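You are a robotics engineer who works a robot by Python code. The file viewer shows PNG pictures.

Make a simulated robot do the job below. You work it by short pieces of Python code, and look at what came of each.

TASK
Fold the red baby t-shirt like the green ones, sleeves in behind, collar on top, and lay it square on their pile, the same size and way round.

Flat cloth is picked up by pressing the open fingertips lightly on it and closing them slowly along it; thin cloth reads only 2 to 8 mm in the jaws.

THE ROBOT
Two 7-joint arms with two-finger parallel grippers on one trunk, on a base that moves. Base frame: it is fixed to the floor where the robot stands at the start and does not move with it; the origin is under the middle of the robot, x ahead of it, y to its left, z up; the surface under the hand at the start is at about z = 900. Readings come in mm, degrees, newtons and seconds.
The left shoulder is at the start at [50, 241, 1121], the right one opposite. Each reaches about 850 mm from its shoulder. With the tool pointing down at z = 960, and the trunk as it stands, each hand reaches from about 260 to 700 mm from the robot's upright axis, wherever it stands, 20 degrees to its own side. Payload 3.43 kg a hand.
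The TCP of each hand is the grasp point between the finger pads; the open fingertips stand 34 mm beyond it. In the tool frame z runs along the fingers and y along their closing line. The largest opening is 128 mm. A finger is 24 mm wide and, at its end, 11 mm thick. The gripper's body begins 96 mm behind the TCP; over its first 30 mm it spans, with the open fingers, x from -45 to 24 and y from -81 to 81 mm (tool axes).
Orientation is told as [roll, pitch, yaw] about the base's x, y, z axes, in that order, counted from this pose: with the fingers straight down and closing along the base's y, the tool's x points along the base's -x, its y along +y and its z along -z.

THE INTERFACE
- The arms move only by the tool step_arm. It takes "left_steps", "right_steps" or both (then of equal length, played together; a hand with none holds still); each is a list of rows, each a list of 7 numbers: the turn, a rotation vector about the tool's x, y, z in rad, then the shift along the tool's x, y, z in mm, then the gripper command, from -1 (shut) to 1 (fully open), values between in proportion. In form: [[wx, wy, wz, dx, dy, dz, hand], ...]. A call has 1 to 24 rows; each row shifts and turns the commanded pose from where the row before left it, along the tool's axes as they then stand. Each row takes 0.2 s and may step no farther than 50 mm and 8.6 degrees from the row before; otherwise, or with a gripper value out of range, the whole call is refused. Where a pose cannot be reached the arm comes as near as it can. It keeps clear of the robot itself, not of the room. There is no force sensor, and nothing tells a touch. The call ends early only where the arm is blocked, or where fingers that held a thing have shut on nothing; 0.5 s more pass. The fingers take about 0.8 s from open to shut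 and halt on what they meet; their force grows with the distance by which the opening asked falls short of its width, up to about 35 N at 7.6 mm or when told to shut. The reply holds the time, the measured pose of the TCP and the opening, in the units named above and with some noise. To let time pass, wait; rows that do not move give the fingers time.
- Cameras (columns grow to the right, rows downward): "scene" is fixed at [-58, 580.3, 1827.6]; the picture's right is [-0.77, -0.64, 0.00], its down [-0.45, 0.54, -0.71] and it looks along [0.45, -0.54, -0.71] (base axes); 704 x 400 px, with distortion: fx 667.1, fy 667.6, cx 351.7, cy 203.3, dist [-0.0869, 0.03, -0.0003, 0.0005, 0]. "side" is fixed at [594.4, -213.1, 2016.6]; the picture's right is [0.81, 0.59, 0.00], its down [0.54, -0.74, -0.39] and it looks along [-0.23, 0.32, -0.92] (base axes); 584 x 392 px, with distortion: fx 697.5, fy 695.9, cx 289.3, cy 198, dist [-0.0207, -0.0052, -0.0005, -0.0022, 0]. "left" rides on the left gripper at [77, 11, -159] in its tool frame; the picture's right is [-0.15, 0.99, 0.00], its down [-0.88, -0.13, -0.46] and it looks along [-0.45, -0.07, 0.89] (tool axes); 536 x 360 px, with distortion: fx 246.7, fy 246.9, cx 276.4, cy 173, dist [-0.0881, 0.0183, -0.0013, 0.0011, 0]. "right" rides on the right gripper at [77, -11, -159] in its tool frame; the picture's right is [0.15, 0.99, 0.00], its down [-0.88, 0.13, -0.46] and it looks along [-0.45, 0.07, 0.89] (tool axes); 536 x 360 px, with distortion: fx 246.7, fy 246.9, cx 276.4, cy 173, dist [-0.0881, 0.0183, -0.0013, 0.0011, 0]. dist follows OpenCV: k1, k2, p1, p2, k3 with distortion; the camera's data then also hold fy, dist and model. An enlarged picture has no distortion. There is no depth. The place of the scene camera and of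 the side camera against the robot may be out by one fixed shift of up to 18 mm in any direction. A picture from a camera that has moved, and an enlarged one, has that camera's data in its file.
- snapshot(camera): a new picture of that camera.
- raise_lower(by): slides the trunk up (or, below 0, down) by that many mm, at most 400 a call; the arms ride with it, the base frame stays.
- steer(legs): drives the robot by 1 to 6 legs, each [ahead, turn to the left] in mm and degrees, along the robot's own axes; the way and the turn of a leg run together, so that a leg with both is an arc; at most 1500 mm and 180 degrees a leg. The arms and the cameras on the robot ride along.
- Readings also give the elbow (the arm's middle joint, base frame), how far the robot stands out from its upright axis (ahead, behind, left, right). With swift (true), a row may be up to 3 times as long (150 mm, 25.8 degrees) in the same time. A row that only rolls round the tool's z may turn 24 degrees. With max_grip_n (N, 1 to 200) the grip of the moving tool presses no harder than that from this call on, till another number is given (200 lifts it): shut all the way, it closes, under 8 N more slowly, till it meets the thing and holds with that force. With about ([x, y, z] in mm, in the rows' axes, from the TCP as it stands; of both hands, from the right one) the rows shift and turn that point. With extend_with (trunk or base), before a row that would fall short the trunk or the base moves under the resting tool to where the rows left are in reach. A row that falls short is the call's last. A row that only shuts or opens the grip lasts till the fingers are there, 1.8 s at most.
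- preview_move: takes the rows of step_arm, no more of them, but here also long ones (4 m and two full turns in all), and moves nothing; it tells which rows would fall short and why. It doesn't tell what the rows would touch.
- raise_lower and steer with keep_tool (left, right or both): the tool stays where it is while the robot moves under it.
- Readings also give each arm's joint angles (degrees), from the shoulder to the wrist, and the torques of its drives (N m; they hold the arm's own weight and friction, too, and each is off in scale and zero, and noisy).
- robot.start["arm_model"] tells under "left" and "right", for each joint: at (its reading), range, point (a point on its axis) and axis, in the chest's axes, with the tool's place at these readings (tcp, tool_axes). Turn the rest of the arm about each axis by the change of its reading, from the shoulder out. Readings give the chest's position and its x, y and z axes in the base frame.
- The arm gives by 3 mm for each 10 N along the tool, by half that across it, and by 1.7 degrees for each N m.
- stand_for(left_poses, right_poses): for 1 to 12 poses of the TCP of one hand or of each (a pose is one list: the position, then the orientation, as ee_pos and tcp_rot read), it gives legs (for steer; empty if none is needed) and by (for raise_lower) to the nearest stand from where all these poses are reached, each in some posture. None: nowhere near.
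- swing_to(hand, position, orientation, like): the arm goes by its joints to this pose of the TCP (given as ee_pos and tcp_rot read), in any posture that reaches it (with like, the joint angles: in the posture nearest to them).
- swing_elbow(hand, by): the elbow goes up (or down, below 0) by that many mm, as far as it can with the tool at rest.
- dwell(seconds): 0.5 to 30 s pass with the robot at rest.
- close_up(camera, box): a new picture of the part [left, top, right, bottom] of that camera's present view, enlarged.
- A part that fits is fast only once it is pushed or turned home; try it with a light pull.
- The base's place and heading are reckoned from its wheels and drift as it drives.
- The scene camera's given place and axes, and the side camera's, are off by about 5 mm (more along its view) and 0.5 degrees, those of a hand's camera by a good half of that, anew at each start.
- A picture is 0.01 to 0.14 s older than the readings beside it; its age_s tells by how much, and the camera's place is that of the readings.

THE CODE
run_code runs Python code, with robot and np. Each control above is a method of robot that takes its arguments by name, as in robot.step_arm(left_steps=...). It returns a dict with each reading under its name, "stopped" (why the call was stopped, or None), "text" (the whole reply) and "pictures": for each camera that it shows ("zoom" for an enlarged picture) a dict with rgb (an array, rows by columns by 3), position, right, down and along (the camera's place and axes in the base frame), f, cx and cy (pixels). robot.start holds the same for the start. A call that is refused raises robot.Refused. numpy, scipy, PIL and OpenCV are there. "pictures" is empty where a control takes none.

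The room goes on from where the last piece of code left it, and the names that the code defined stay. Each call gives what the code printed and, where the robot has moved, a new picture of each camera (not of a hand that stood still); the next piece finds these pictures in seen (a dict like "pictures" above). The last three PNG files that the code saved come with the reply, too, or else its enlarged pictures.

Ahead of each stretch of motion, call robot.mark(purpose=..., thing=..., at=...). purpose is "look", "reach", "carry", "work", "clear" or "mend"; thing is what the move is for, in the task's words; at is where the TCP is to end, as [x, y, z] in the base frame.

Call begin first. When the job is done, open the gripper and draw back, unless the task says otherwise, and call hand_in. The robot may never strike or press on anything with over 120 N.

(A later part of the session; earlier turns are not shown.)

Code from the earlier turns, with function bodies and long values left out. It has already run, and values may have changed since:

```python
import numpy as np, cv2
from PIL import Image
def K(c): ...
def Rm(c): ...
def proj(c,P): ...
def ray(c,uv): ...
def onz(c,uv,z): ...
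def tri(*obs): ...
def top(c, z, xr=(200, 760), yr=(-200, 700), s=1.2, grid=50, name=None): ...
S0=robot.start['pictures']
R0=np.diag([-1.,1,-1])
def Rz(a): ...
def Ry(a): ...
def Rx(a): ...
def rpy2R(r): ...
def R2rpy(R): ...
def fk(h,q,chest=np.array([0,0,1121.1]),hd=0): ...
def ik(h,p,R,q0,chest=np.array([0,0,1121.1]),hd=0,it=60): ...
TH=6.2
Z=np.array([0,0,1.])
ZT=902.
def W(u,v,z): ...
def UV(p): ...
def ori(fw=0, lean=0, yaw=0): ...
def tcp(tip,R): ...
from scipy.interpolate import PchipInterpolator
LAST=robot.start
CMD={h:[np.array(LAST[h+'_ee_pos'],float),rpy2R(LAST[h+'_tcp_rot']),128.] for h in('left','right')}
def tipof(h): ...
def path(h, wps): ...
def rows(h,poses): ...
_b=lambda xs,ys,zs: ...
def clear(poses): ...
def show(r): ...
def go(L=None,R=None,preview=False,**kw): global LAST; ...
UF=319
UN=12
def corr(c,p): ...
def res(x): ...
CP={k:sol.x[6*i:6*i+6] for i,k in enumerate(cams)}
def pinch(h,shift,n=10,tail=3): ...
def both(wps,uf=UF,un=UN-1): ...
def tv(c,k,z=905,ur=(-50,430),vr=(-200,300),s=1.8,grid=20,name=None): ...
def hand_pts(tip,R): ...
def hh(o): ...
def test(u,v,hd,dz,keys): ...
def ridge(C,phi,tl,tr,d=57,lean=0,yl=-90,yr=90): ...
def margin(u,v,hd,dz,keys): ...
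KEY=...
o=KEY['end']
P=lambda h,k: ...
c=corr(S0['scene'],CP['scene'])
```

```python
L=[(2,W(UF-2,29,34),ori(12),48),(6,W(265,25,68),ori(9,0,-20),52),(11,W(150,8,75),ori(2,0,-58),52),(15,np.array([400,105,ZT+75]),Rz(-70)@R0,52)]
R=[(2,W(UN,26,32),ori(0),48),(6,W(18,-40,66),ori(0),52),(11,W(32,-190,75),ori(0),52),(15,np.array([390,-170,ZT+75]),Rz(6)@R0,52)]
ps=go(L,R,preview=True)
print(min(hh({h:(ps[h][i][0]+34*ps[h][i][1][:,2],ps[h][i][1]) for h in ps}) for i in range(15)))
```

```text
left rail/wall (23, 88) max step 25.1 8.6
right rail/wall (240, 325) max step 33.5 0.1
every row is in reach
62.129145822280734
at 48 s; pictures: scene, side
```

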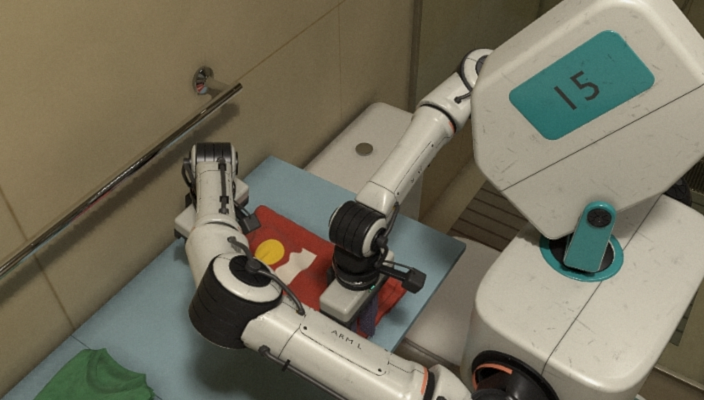

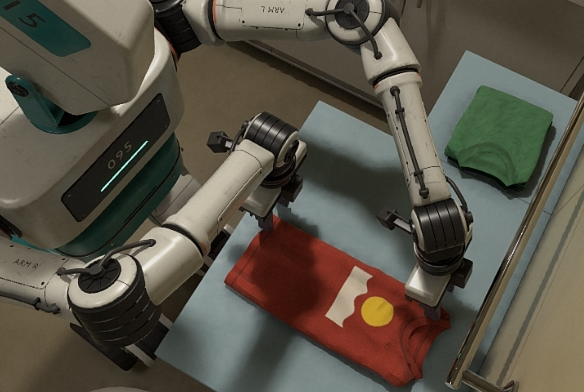

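```python
def sync(r,hs=('left','right')):
    global LAST
    LAST=r
    for h in hs: CMD[h]=[np.array(r[h+'_ee_pos'],float),rpy2R(r[h+'_tcp_rot']),CMD[h][2]]
    show(r)
L=[(2,W(UF-2,29,34),ori(12),48),(6,W(265,25,68),ori(9,0,-19),52),(12,W(150,8,75),ori(2,0,-59),52),(16,np.array([400,105,ZT+75]),Rz(-70)@R0,52)]
R=[(2,W(UN,26,32),ori(0),48),(6,W(18,-40,66),ori(0),52),(12,W(32,-190,75),ori(0),52),(16,np.array([390,-170,ZT+75]),Rz(6)@R0,52)]
robot.mark(purpose='clear',thing='red t-shirt',at=[400,105,ZT+75+34])
r=go(L,R)
robot.mark(purpose='reach',thing='red t-shirt, half-fold line, from a stand that also reaches the pile',at=tcp(*KEY['pick']['left']).tolist())
sync(robot.raise_lower(by=85))
Rr=Rz(110)@R0;pr=np.array([400,-190,CMD['right'][0][2]])
q,e,er,pts=ik('right',pr,Rr,[125,20,-110,90,125,-80,-50],np.array(LAST['chest position']));print(q.round(),e,er)
qa=np.array(LAST['right_joint angles'])
for t in np.linspace(0,1,7): print(fk('right',qa+(q-qa)*t,np.array(LAST['chest position']))[0].round())
```

```text
left tip uvz [89.1 -4.2 75.1] err [-0.6  0.4  0.1] rot err [ 0.  -0.3 -0.1] w 51.5 q [125.0, 30.0, -108.0, 107.0, 119.0, -83.0, 0.0] tq [7.73, -0.57, 4.31, -2.64, 0.03, 0.01, -0.14]
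right tip uvz [  49.4 -277.    74.8] err [-0.4 -0.1 -0.2] rot err [ 0.1  0.  -0. ] w 52.0 q [121.0, 44.0, -103.0, 113.0, -66.0, 89.0, -119.0] tq [11.63, -2.23, 5.59, -3.15, 0.0, 0.26, 0.02]
t 51.2 stopped None chest [0.1, 0.2, 1120.7] base [-0.2, -0.1, -0.0]
left tip uvz [ 89.2  -4.7 159.3] err [0. 0. 0.] rot err [0. 0. 0.] w 51.5 q [125.0, 30.0, -108.0, 107.0, 118.0, -83.0, 0.0] tq [8.82, -0.54, 4.54, -2.47, 0.05, -0.05, -0.12]
right tip uvz [  49.7 -277.   158.7] err [0. 0. 0.] rot err [0. 0. 0.] w 52.0 q [122.0, 43.0, -104.0, 113.0, -66.0, 89.0, -119.0] tq [11.9, -1.2, 5.81, -3.15, 0.13, 0.25, -0.01]
t 52.8 stopped None chest [0.2, 0.0, 1206.5] base [-0.2, -0.1, -0.0]
[ 132.   43. -117.  112.  119.  -83.  -50.] 0.0007830444042843708 6.471058576353702e-05
[ 390. -170. 1095.]
[ 342.  -30. 1149.]
[ 379.   49. 1257.]
[ 487.   38. 1313.]
[ 571.  -39. 1260.]
[ 540. -127. 1150.]
[ 400. -190. 1095.]
at 53 s; pictures: scene, right, left, side
```

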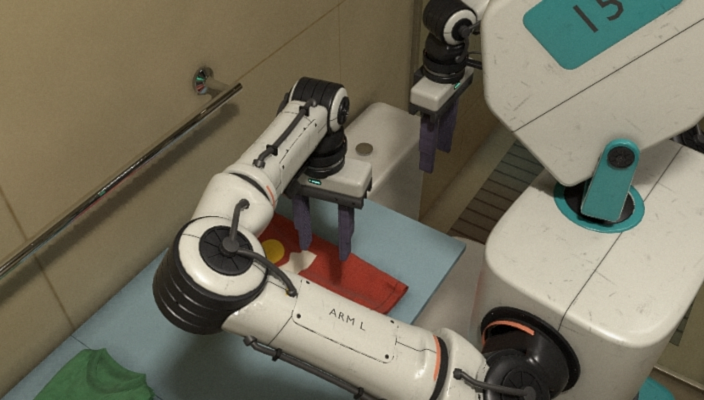

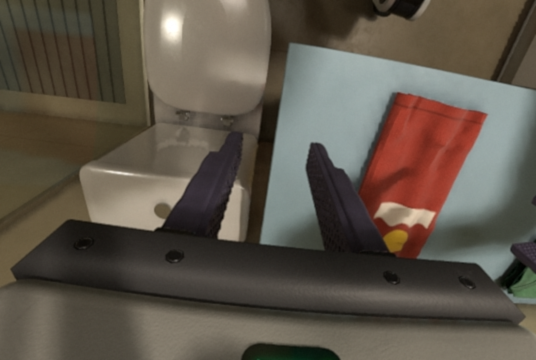

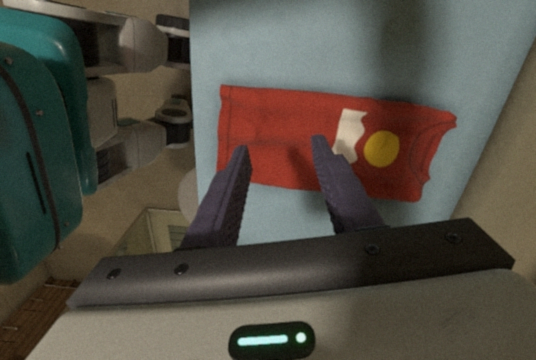

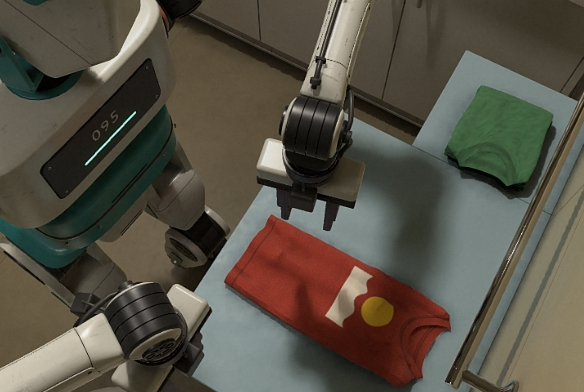

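```python
S5=dict(seen)
tv(robot.close_up(camera='side',box=[200,170,480,392])['pictures']['zoom'],'side',z=914,ur=(-20,380),vr=(-160,60),s=2.2,name='a.png')
tv(robot.close_up(camera='left',box=[195,50,480,240])['pictures']['zoom'],'left',z=914,ur=(-20,380),vr=(-160,60),s=2.2,name='b.png')
try:
    r=robot.swing_to(hand='right',position=pr.tolist(),orientation=R2rpy(Rr).tolist(),like=q.tolist());sync(r,['right']);print(r['text'])
except robot.Refused as e: print('refused',e)
```

```text
left tip uvz [ 89.2  -4.7 160.1] err [0.  0.  0.8] rot err [0. 0. 0.] w 51.5 q [125.0, 30.0, -108.0, 107.0, 119.0, -83.0, 0.0] tq [8.4, -0.37, 4.32, -2.07, -0.02, 0.05, -0.08]
right tip uvz [  57.1 -298.4  158.8] err [0. 0. 0.] rot err [0. 0. 0.] w 52.0 q [127.0, 45.0, -111.0, 112.0, 116.0, -86.0, -48.0] tq [11.39, -2.33, 5.66, -3.75, 0.14, 0.05, -0.08]
t 57.7 stopped None chest [0.0, 0.1, 1206.7] base [-0.2, -0.1, -0.0]
time: 57.7
left_ee_pos: [399.7, 105.0, 1096.1]
left_tcp_rot: [0.2, -0.1, -70.0]
left_gripper_width: 51.5
left_joint angles: [124.8, 30.2, -107.9, 107.1, 118.6, -82.7, 0.4]
left_joint torques: [8.4, -0.37, 4.32, -2.07, -0.02, 0.05, -0.08]
left_elbow: [281.0, 381.0, 1360.0]
right_ee_pos: [399.7, -190.5, 1094.8]
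right_tcp_rot: [0.1, 0.0, 110.0]
right_gripper_width: 52.0
right_joint angles: [126.9, 44.6, -111.3, 111.9, 115.9, -86.3, -48.5]
right_joint torques: [11.39, -2.33, 5.66, -3.75, 0.14, 0.05, -0.08]
right_elbow: [241.0, -446.0, 1341.0]
trunk travel left (down, up): [-377.0, 24.0]
robot x, y, heading: [-0.2, -0.1, -0.0]
stands out: [470.0, 280.0, 440.0, 510.0]
chest position: [0.0, 0.1, 1206.7]
chest axes: [[1.0, 0.0, 0.0], [0.0, 1.0, -0.0001], [0.0, 0.0001, 1.0]]
at 58 s; pictures: scene, right, side, a.png, b.png
```

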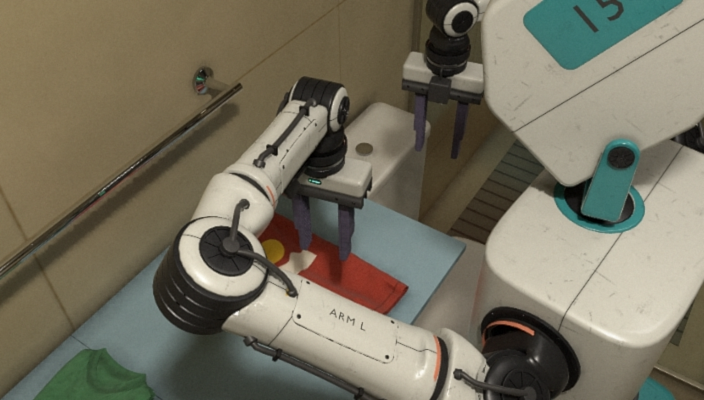

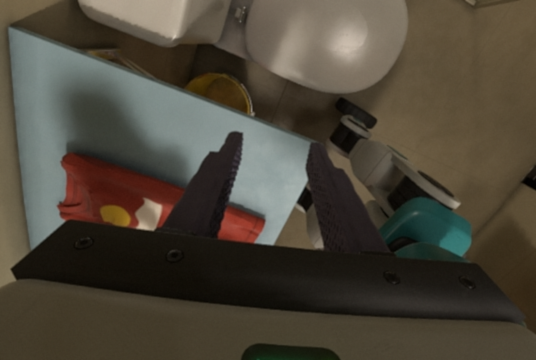

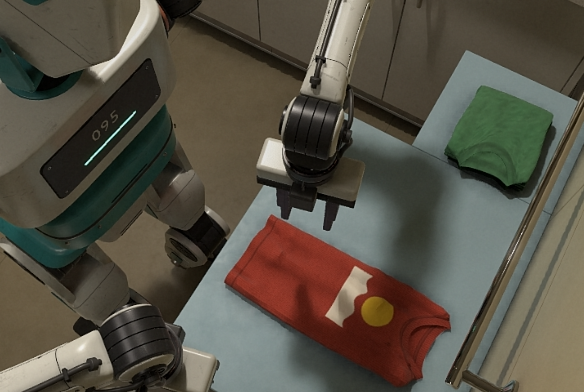

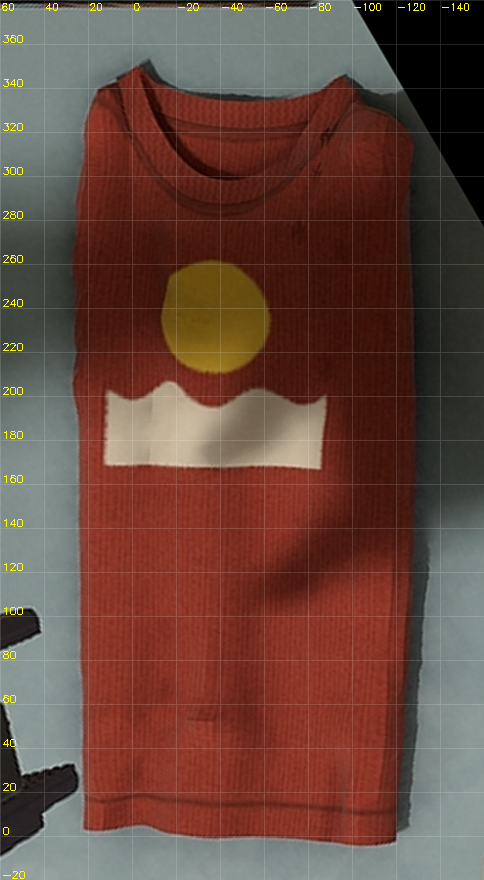

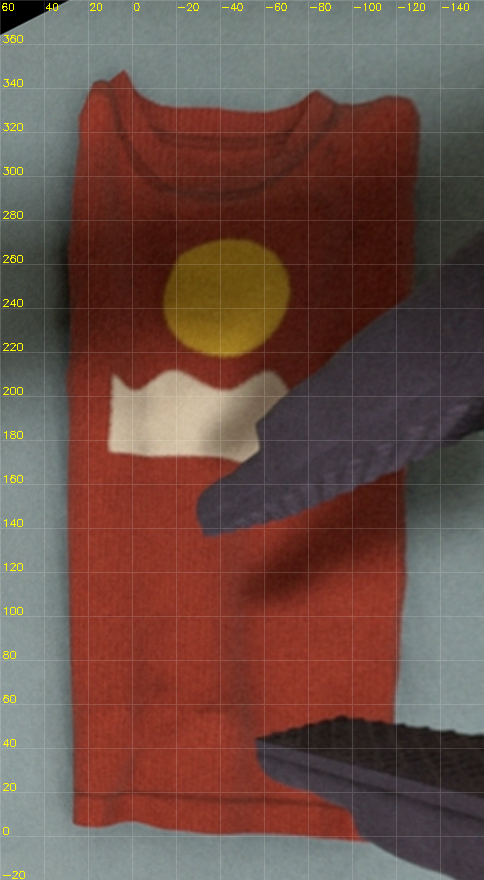

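```python
cR=corr(seen['right'],CP['right'])
top(cR,420,xr=(-450,700),yr=(-700,300),s=0.7,grid=100,name='a.png');top(cR,80,xr=(-450,700),yr=(-700,300),s=0.7,grid=100,name='b.png')
Image.fromarray(robot.close_up(camera='right',box=[260,20,500,260])['pictures']['zoom']['rgb']).save('c.png')
```

```text
at 58 s; pictures: a.png, b.png, c.png
```

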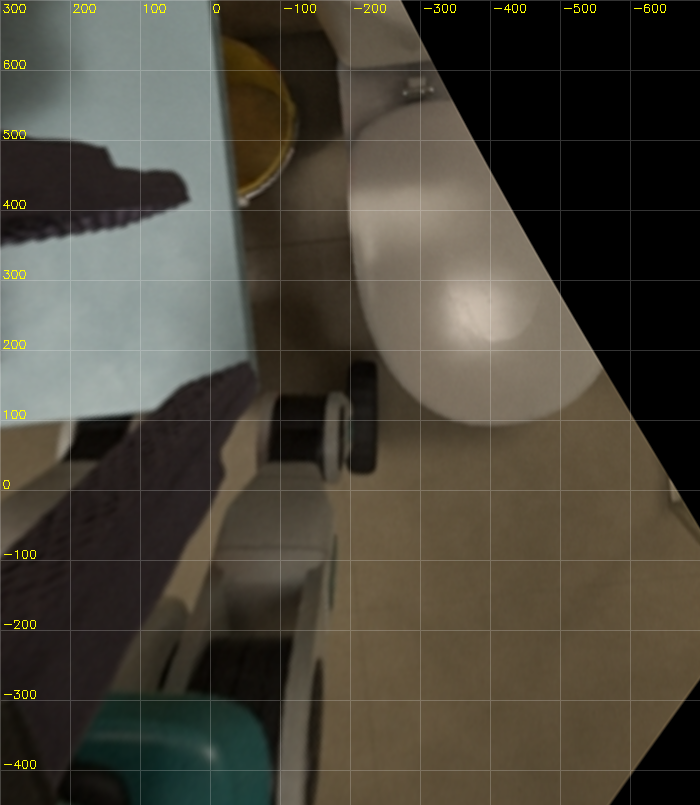

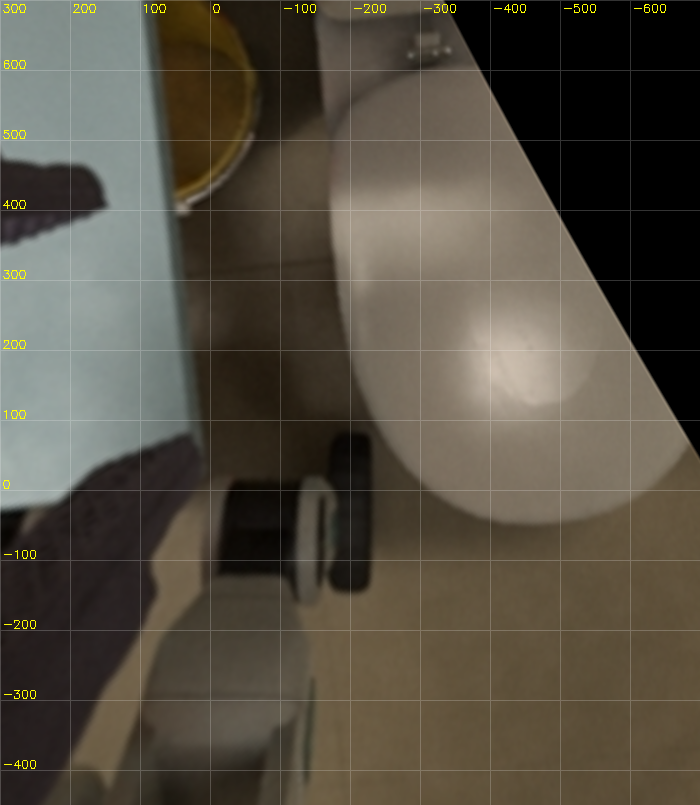

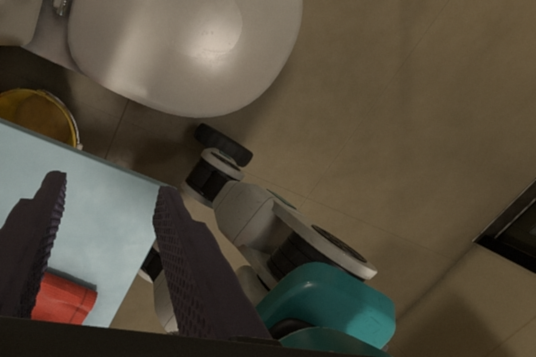

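```python
zz=robot.close_up(camera='right',box=[400,0,536,260])['pictures']['zoom']
c=corr(robot.close_up(camera='right',box=[260,20,500,260])['pictures']['zoom'],CP['right'])
for p in[(400,318),(440,275),(474,240),(535,180)]: print(p,UV(onz(c,p,0)).round()[:2])
top(cR,0,xr=(-1400,500),yr=(-1400,600),s=0.45,grid=100,name='a.png')
Image.fromarray(zz['rgb']).save('b.png')
```

```text
(400, 318) [-1619.   145.]
(440, 275) [-1602.  -117.]
(474, 240) [-1595.  -307.]
(535, 180) [-1594.  -594.]
at 58 s; pictures: a.png, b.png
```

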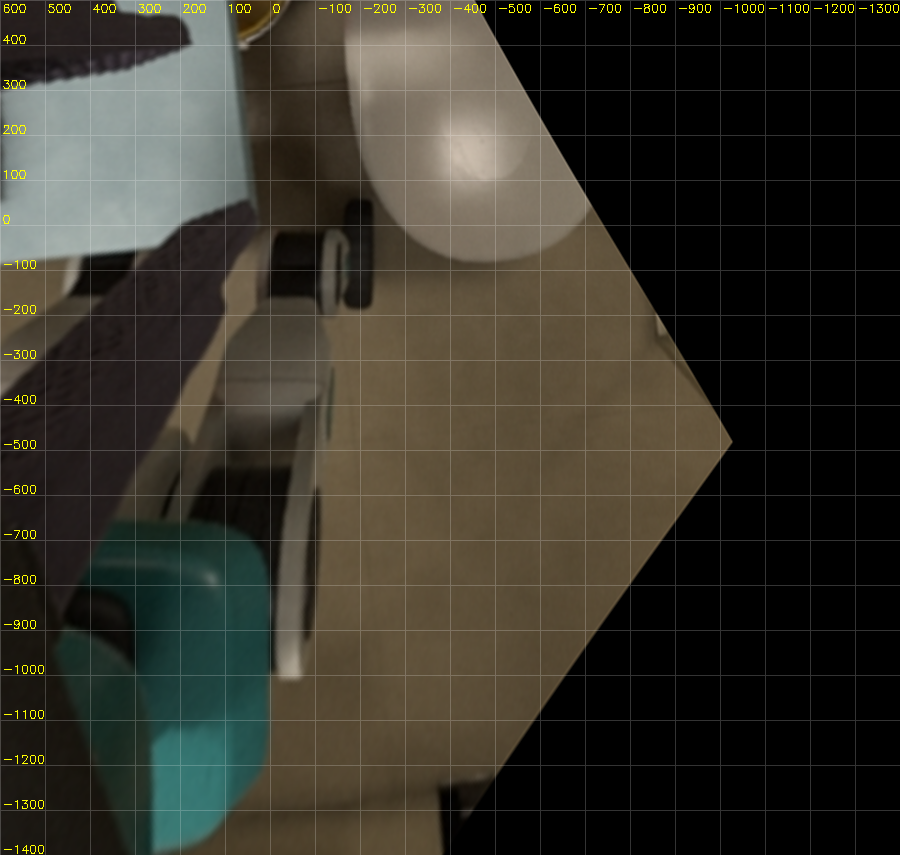

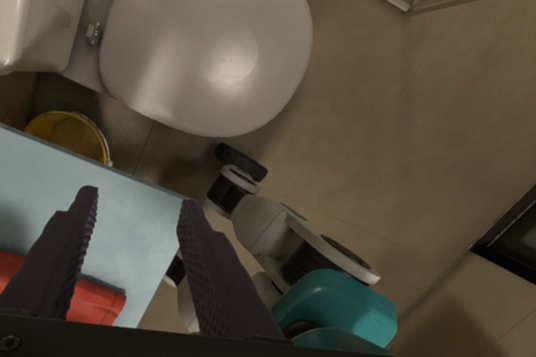

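```python
r=robot.steer(legs=[[0,90],[272,0],[0,-105]]);sync(r);print(r['text'])
```

```text
left tip uvz [109.7 171.1 159.8] err [0. 0. 0.] rot err [0. 0. 0.] w 51.5 q [125.0, 30.0, -108.0, 107.0, 119.0, -83.0, 0.0] tq [8.51, -0.58, 4.14, -1.98, -0.07, 0.06, -0.08]
right tip uvz [   8.4 -105.4  158.6] err [0. 0. 0.] rot err [0. 0. 0.] w 52.0 q [128.0, 44.0, -112.0, 112.0, 116.0, -86.0, -49.0] tq [10.89, -2.42, 5.19, -3.48, 0.05, 0.08, 0.03]
t 68.0 stopped None chest [-12.1, 276.6, 1206.4] base [-10.5, 269.2, -13.9]
time: 68.0
left_ee_pos: [401.2, 281.8, 1095.8]
left_tcp_rot: [0.0, 0.2, -83.9]
left_gripper_width: 51.5
left_joint angles: [124.6, 30.0, -107.8, 106.7, 118.7, -83.1, 0.3]
left_joint torques: [8.51, -0.58, 4.14, -1.98, -0.07, 0.06, -0.08]
left_elbow: [353.0, 576.0, 1359.0]
right_ee_pos: [330.3, -3.9, 1094.6]
right_tcp_rot: [0.0, 0.0, 96.1]
right_gripper_width: 52.0
right_joint angles: [127.9, 44.2, -112.5, 111.9, 116.4, -85.6, -48.7]
right_joint torques: [10.89, -2.42, 5.19, -3.48, 0.05, 0.08, 0.03]
right_elbow: [114.0, -212.0, 1345.0]
trunk travel left (down, up): [-378.0, 23.0]
robot x, y, heading: [-10.5, 269.2, -13.9]
stands out: [470.0, 280.0, 440.0, 510.0]
chest position: [-12.1, 276.6, 1206.4]
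chest axes: [[0.9704, -0.2415, 0.0], [0.2415, 0.9704, -0.0002], [0.0001, 0.0002, 1.0]]
at 68 s; pictures: scene, right, left, side
```

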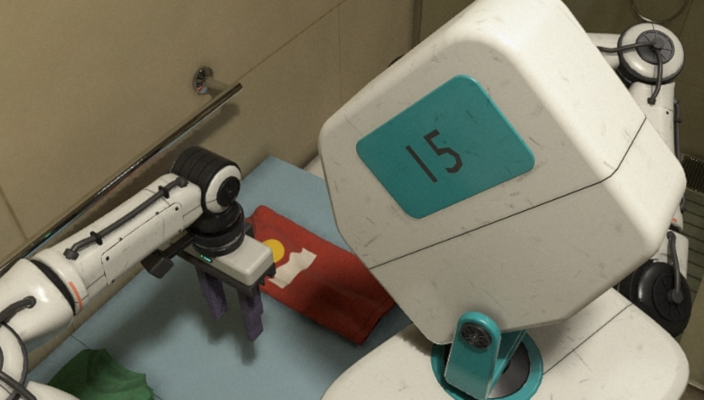

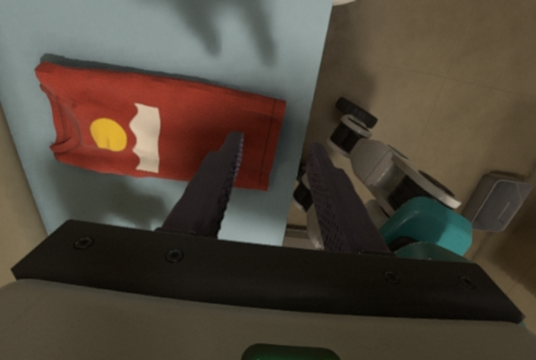

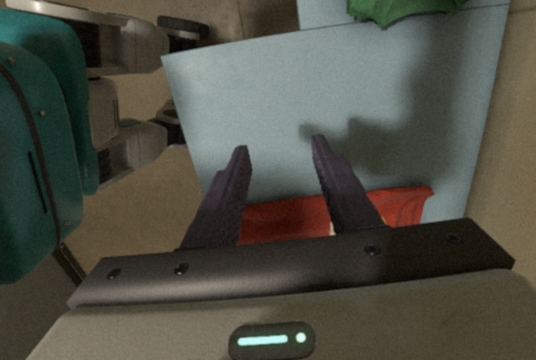

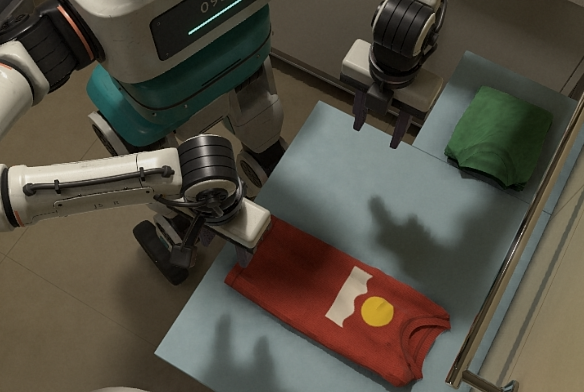

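```python
S6=dict(seen)
tv(robot.close_up(camera='right',box=[10,10,360,250])['pictures']['zoom'],'right',z=914,ur=(-60,380),vr=(-180,80),s=2.,name='a.png')
tv(S6['left'],'left',z=903,ur=(-60,440),vr=(-60,340),s=1.8,name='b.png')
tv(S6['side'],'side',z=903,ur=(-60,440),vr=(-280,520),s=1.5,name='c.png')
print('base uv',UV([-12.1,276.6,0]).round())
```

```text
base uv [-302.  210. -902.]
at 68 s; pictures: a.png, b.png, c.png
```

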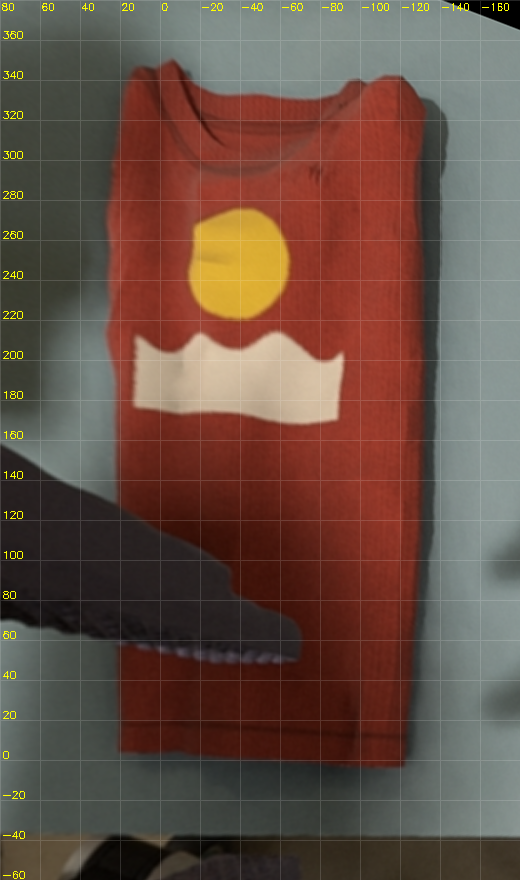

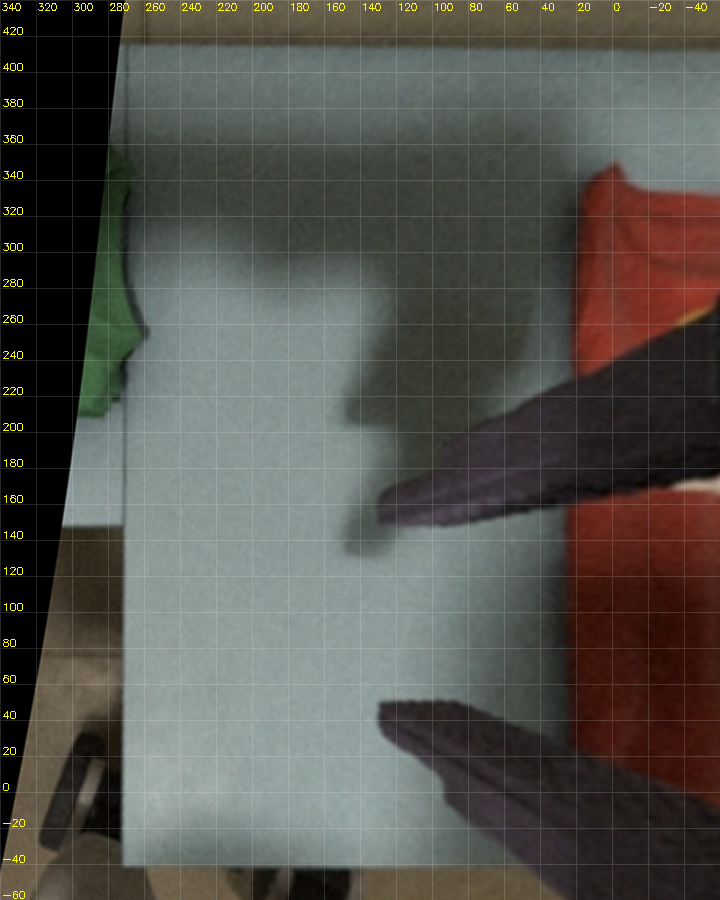

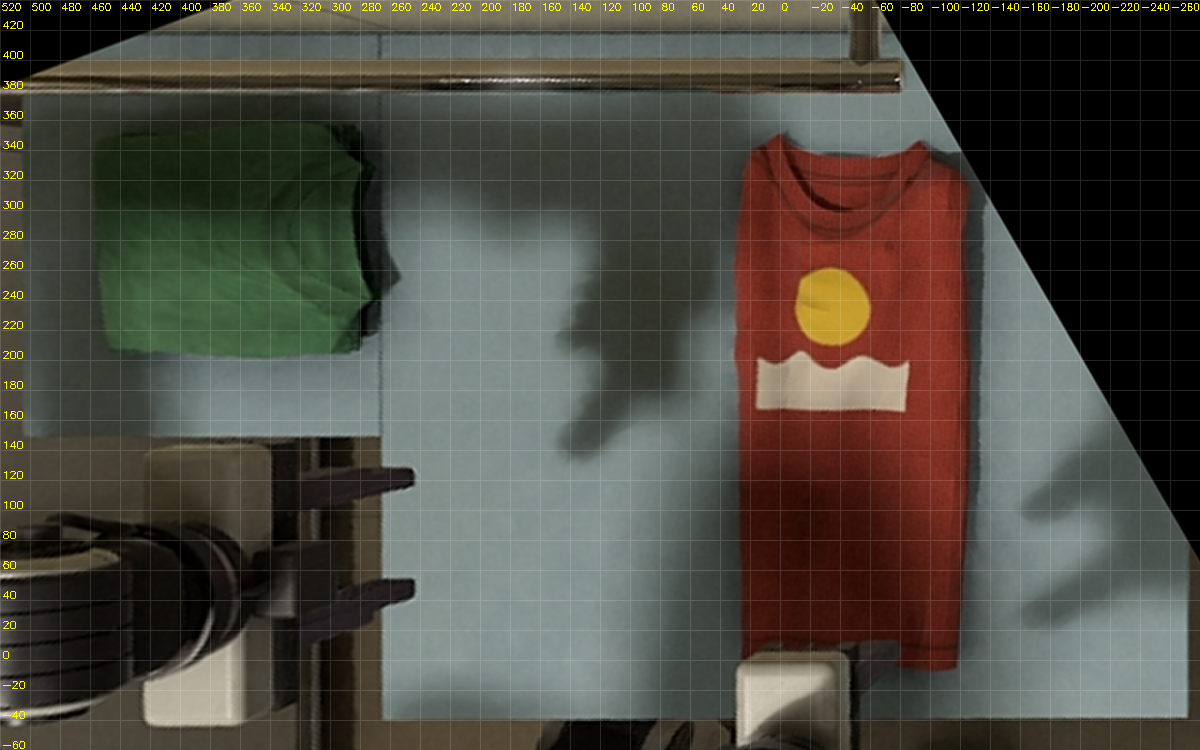

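```python
def rp(wps,**k):
    # wps: (row, C, phi, tl, tr, opening[, lean]) -> poses of both hands, the ridge kept rigid
    T=[w[0] for w in wps];X=np.array([[*w[1],w[2],w[3],w[4],w[6] if len(w)>6 else 0] for w in wps],float);G=[w[5] for w in wps]
    t=np.arange(1,T[-1]+1);Xi=PchipInterpolator(T,X)(t);Gi=np.interp(t,T,G);o={'left':[],'right':[]}
    for x,g in zip(Xi,Gi):
        q=ridge(x[:3],x[3],x[4],x[5],lean=x[6],**k)
        for h in o:o[h].append([tcp(*q[h]),q[h][1],float(g)])
    return o['left'],o['right']
def hhmin(L,R): return round(min(hh({'left':(a[0]+34*a[1][:,2],a[1]),'right':(b[0]+34*b[1][:,2],b[1])}) for a,b in zip(L,R)))
UM=173;VC=-52.5
o=ridge((UM,VC,42),0,11,21)
L=[(7,W(150,70,105),Rz(TH)@Rx(6)@Rz(-90)@R0,52),(13,*o['left'],52)]
R=[(7,W(125,-112,105),Rz(TH)@Rx(14)@Rz(90)@R0,52),(13,*o['right'],52)]
ps=go(L,R,preview=True);print(hhmin(ps['left'],ps['right']))
L2,R2=rp([(0,(UM,VC,42),0,11,21,52),(3,(UM,VC,4),0,11,21,52),(7,(UM,VC+5,110),0,11,21,0),(11,(UM,VC+15,200),0,11,21,0)])
go(ps['left']+L2,ps['right']+R2,preview=True);
```

```text
left rail/wall (105, 168) max step 19.2 0.8
right rail/wall (105, 168) max step 22.0 2.4
every row is in reach
45
left rail/wall (95, 168) max step 35.0 0.8
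right rail/wall (95, 168) max step 35.0 2.4
every row is in reach
at 68 s; pictures: scene, side
```

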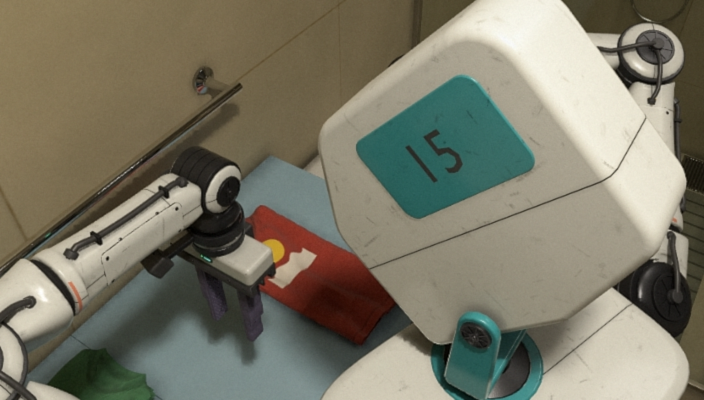

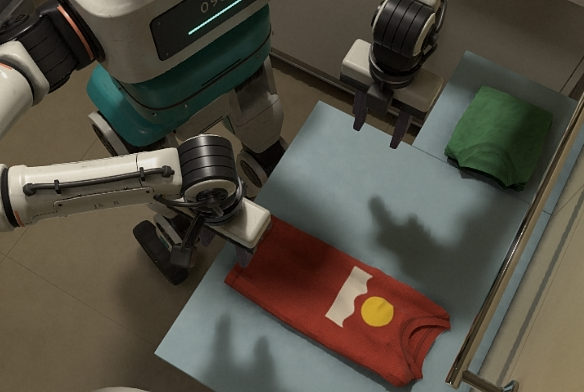

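```python
BC=np.array([-11.3,273,0.])
def unturn(ps,a):
    B=Rz(-a);return [[BC+B@(p-BC),B@R,g] for p,R,g in ps]
Lr,Rr_=rp([(0,(UM,VC+5,200),0,11,21,0),(4,(UM,VC+5,205),-40,17,28,0),(8,(UM,VC+5,208),-82,26,37,0),(12,(UM,VC+5,210),-123.5,33,44,0)])
Ld,Rd=rp([(0,(245,270,210),-87.5,33,44,0),(2,(281,250,200),-87.5,33,44,0),(5,(281,335,115),-87.5,33,44,0),(8,(281,412,45),-87.5,33,44,0),(9,(281,445,50),-87.5,33,44,0)])
go([ps['left'][6],ps['left'][-1],L2[-1]]+Lr+unturn(Ld,36),[ps['right'][6],ps['right'][-1],R2[-1]]+Rr_+unturn(Rd,36),preview=True)
print(clear(Ld),clear(Rd),hhmin(Lr,Rr_))
```

```text
left rail/wall (-5, 35) max step 158.7 10.9
right rail/wall (101, 131) max step 158.7 14.0
left hand would fall short: row 4, 5, 6, 7, 8, 9, 10, 11, 12, 13, 14, 15, 16, 17, 18, 19, 20 (row 4: the arm would meet the robot's body; short by 6.0 mm and 4.0 degrees; another posture of the arm reaches the last pose; with extend_with the robot looks for a place from which the rows are in reach)
(22, 68) (125, 182) 28
at 68 s; pictures: scene, side
```

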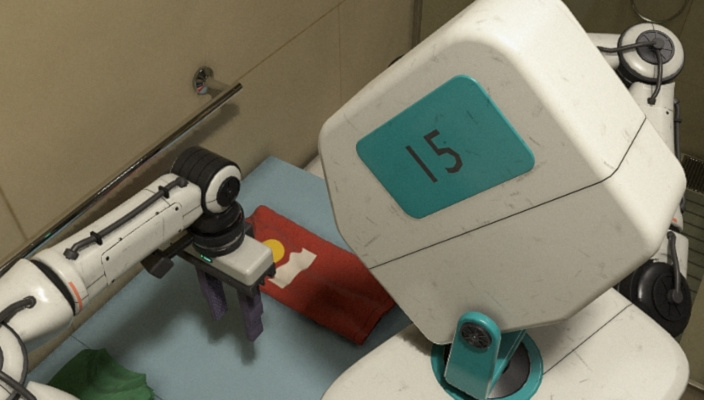

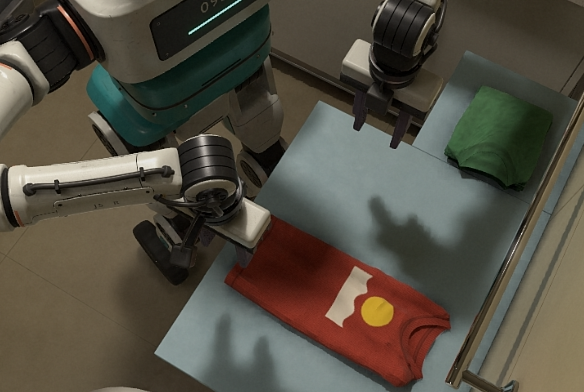

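```python
def pv(L,R):
    t=robot.preview_move(left_steps=rows('left',L),right_steps=rows('right',R))['text'];return t[:420]
pre=lambda h,X:[ps[h][6],ps[h][-1]]+X
for a,vv in((30,10),(33,10),(30,35),(36,35)):
    Lr,Rr_=rp([(0,(UM,VC,42),0,11,21,0),(3,(UM,VC+20,190),0,11,21,0),(5,(180,vv-15,205),-35,17,28,0),(8,(190,vv,208),-80,26,37,0),(11,(195,vv,208),-87.5-a,33,44,0)])
    Ld,Rd=rp([(0,(245,290,208),-87.5,33,44,0),(3,(281,250,200),-87.5,33,44,0),(6,(281,335,115),-87.5,33,44,0),(9,(281,412,45),-87.5,33,44,0),(10,(281,440,50),-87.5,33,44,0)])
    print(a,vv,pv(pre('left',Lr)+unturn(Ld,a),pre('right',Rr_)+unturn(Rd,a)))
```

```text
30 10 every row is in reach
33 10 every row is in reach
30 35 every row is in reach
36 35 every row is in reach
at 68 s; pictures: scene, side
```

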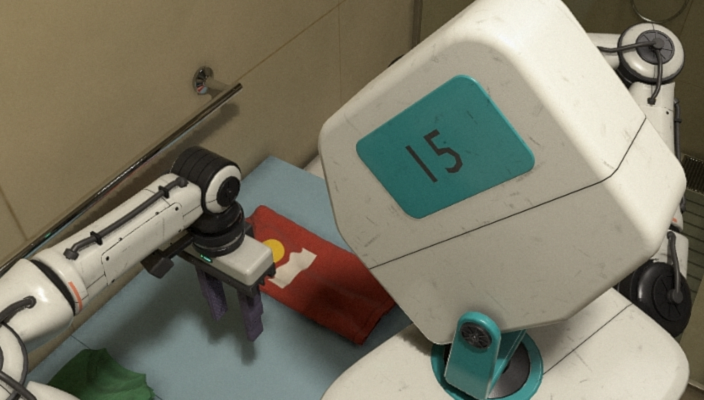

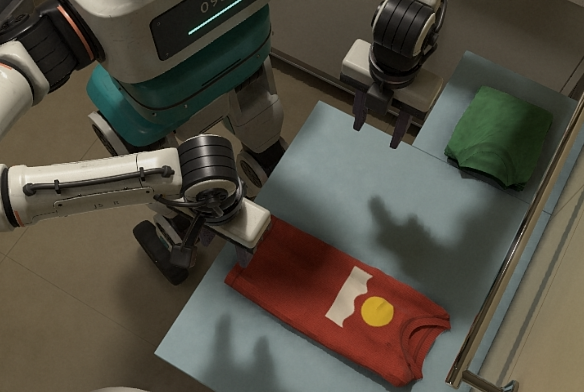

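```python
robot.mark(purpose='reach',thing='red t-shirt, half-fold line at both side edges',at=tcp(*ridge((UM,VC,4),0,11,21)['left']).tolist())
r=go(ps['left'],ps['right'])
_=robot.close_up(camera='left',box=[130,60,430,260]);_=robot.close_up(camera='right',box=[130,60,430,260]);_=robot.close_up(camera='side',box=[200,150,480,392])
```

```text
left tip uvz [172.4   6.9  42.3] err [-0.7  0.4  0.1] rot err [ 0.1  0.  -0. ] w 51.5 q [101.0, -13.0, -114.0, 46.0, 113.0, -90.0, -16.0] tq [11.12, 0.7, 2.45, -2.02, -0.26, -0.13, -0.03]
right tip uvz [ 173.2 -105.7   42.4] err [ 0.2  0.3 -0.2] rot err [-0.1 -0.   0.1] w 52.0 q [98.0, 28.0, -108.0, 64.0, 124.0, -77.0, -81.0] tq [16.7, -0.64, 5.67, -2.28, 0.33, 0.33, -0.01]
t 71.1 stopped None chest [-12.1, 276.6, 1206.5] base [-10.5, 269.2, -13.9]
at 71 s; pictures: scene, right, left, side, 115_zoom.png, 116_zoom.png, 117_zoom.png
```

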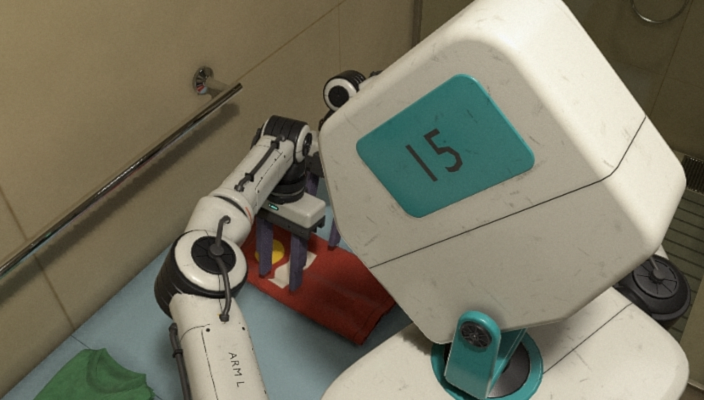

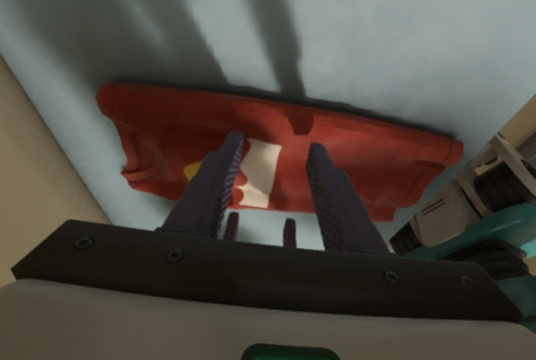

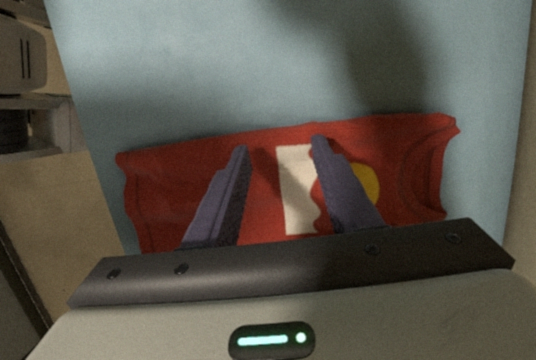

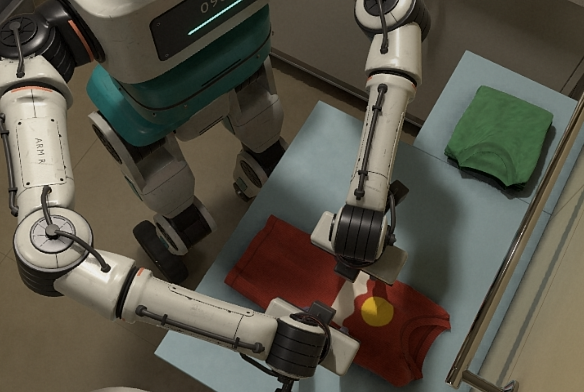

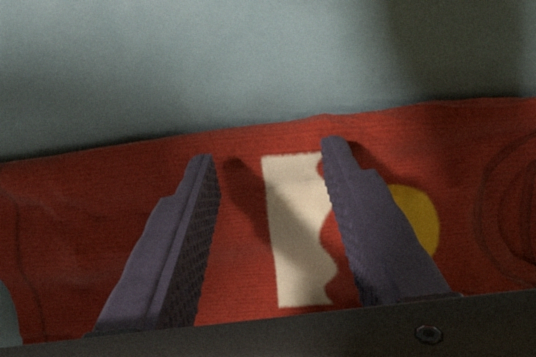

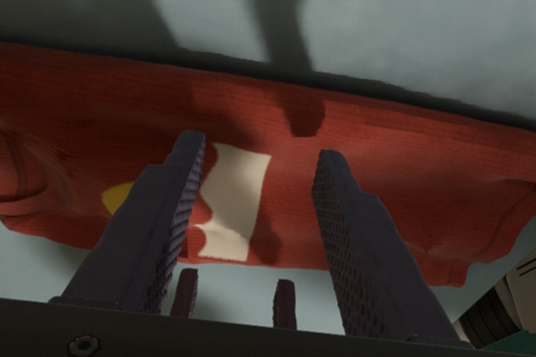

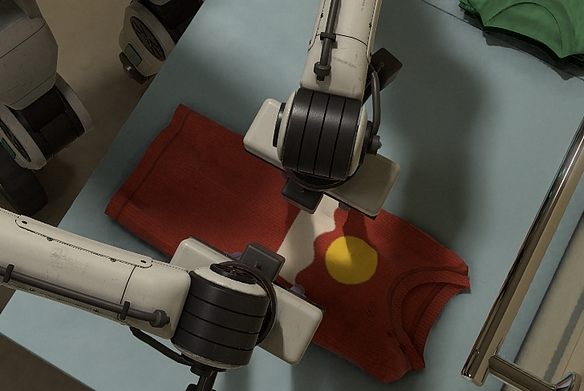

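```python
S7=dict(seen)
a=tv(S7['left'],'left',z=908,ur=(100,250),vr=(-150,60),s=3.5);b=tv(S7['right'],'right',z=908,ur=(100,250),vr=(-170,40),s=3.5)
Image.fromarray(a).save('a.png');Image.fromarray(b).save('b.png')
```

```text
at 71 s; pictures: a.png, b.png
```

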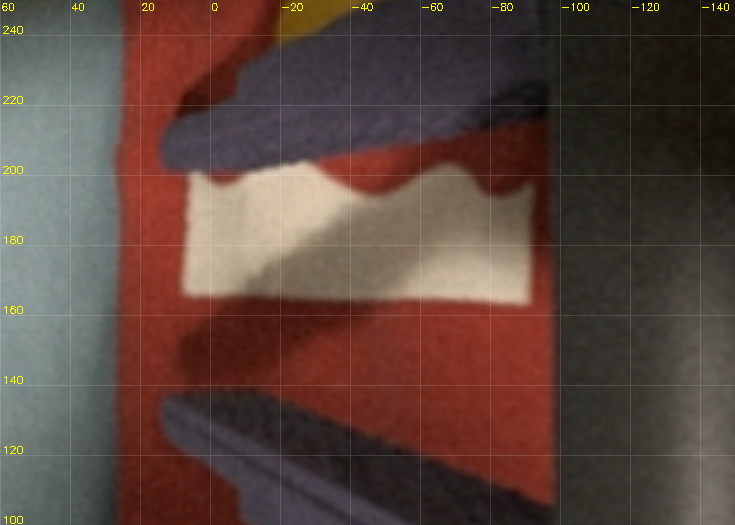

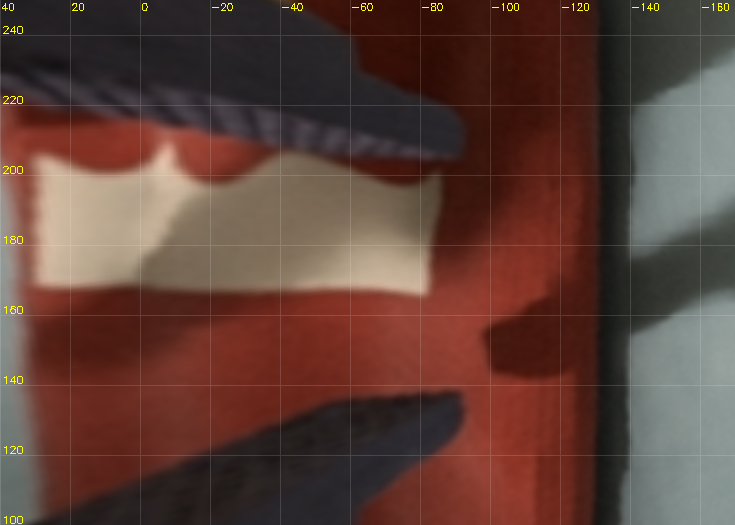

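```python
oL=ridge((UM,VC,2.5),0,11,21)['left'];oR=ridge((UM,VC,4),0,11,21)['right']
r=go([(4,oL[0]+7*Z,oL[1],52),(7,*oL,52)],[(4,oR[0]+7*Z,oR[1],52),(7,*oR,52)])
_=robot.close_up(camera='left',box=[180,80,390,220]);_=robot.close_up(camera='right',box=[170,80,380,220])
```

```text
left tip uvz [172.8   6.3   4.7] err [-0.3 -0.1  2. ] rot err [ 0.  -0.2  0.1] w 51.5 q [98.0, -14.0, -117.0, 45.0, 113.0, -86.0, -16.0] tq [9.57, 0.98, 2.1, -1.25, -0.15, 0.12, -0.03]
right tip uvz [ 172.9 -105.5    6.2] err [-0.2  0.5  1.6] rot err [-0.2 -0.2  0. ] w 52.0 q [95.0, 28.0, -109.0, 64.0, 123.0, -73.0, -82.0] tq [16.12, 0.07, 4.66, -1.44, 0.21, 0.15, 0.02]
t 72.9 stopped None chest [-12.6, 276.6, 1205.9] base [-10.5, 269.2, -13.9]
at 73 s; pictures: scene, right, left, side, 120_zoom.png, 121_zoom.png
```

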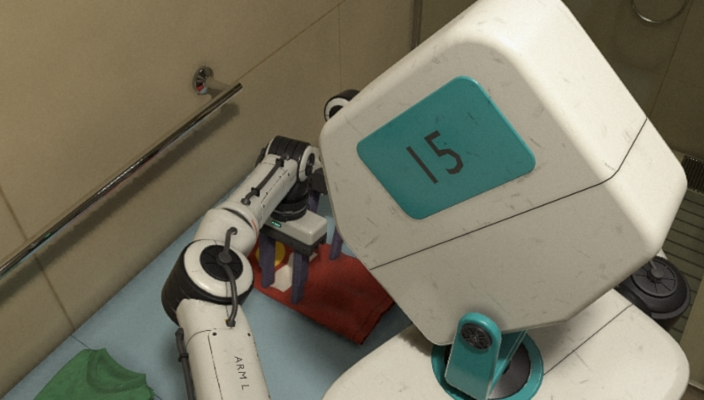

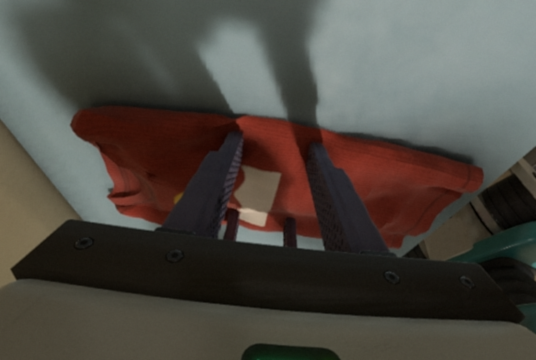

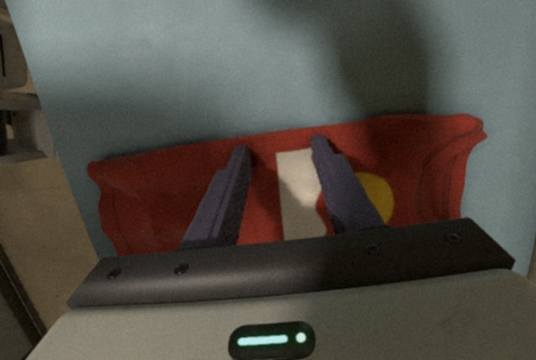

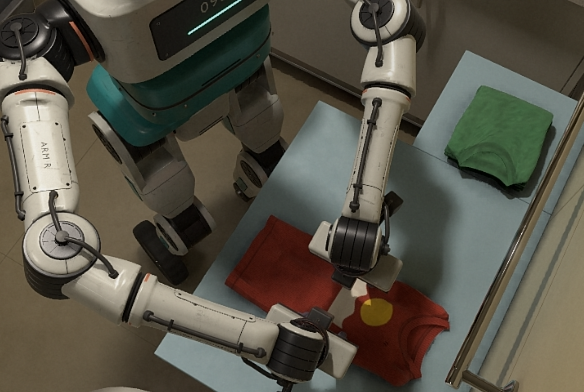

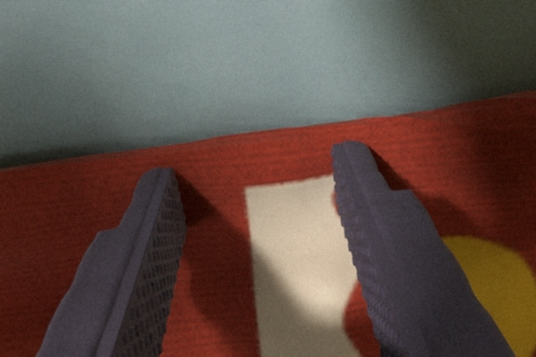

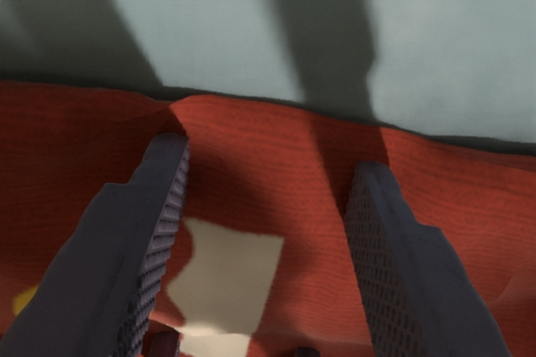

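```python
def pinch2(h,dz,n=12,tail=3):
    p,R,g=CMD[h];return [[p-dz*Z,R,g*max(0,1-max(i-1,0)/n)] for i in range(1,n+tail+2)]
r=go(pinch2('left',0.5),pinch2('right',0.9))
_=robot.close_up(camera='left',box=[205,90,355,190]);_=robot.close_up(camera='right',box=[200,90,350,190]);_=robot.close_up(camera='scene',box=[230,190,400,350])
```

```text
left tip uvz [173.1   6.    4.8] err [ 0.2 -0.4  2.6] rot err [-0.   0.   0.2] w 7.6 q [97.0, -14.0, -117.0, 44.0, 113.0, -87.0, -16.0] tq [9.22, 0.22, 2.02, -1.52, -0.09, 0.1, -0.08]
right tip uvz [ 172.7 -105.3    6.2] err [-0.4  0.5  2.4] rot err [ 0.1 -0.2 -0.1] w 6.5 q [95.0, 28.0, -109.0, 63.0, 123.0, -73.0, -82.0] tq [15.05, -0.01, 4.35, -2.12, -0.04, 0.23, -0.02]
t 86.8 stopped None chest [-12.9, 276.8, 1205.8] base [-10.5, 269.2, -13.9]
at 87 s; pictures: scene, right, left, side, 124_zoom.png, 125_zoom.png, 126_zoom.png
```

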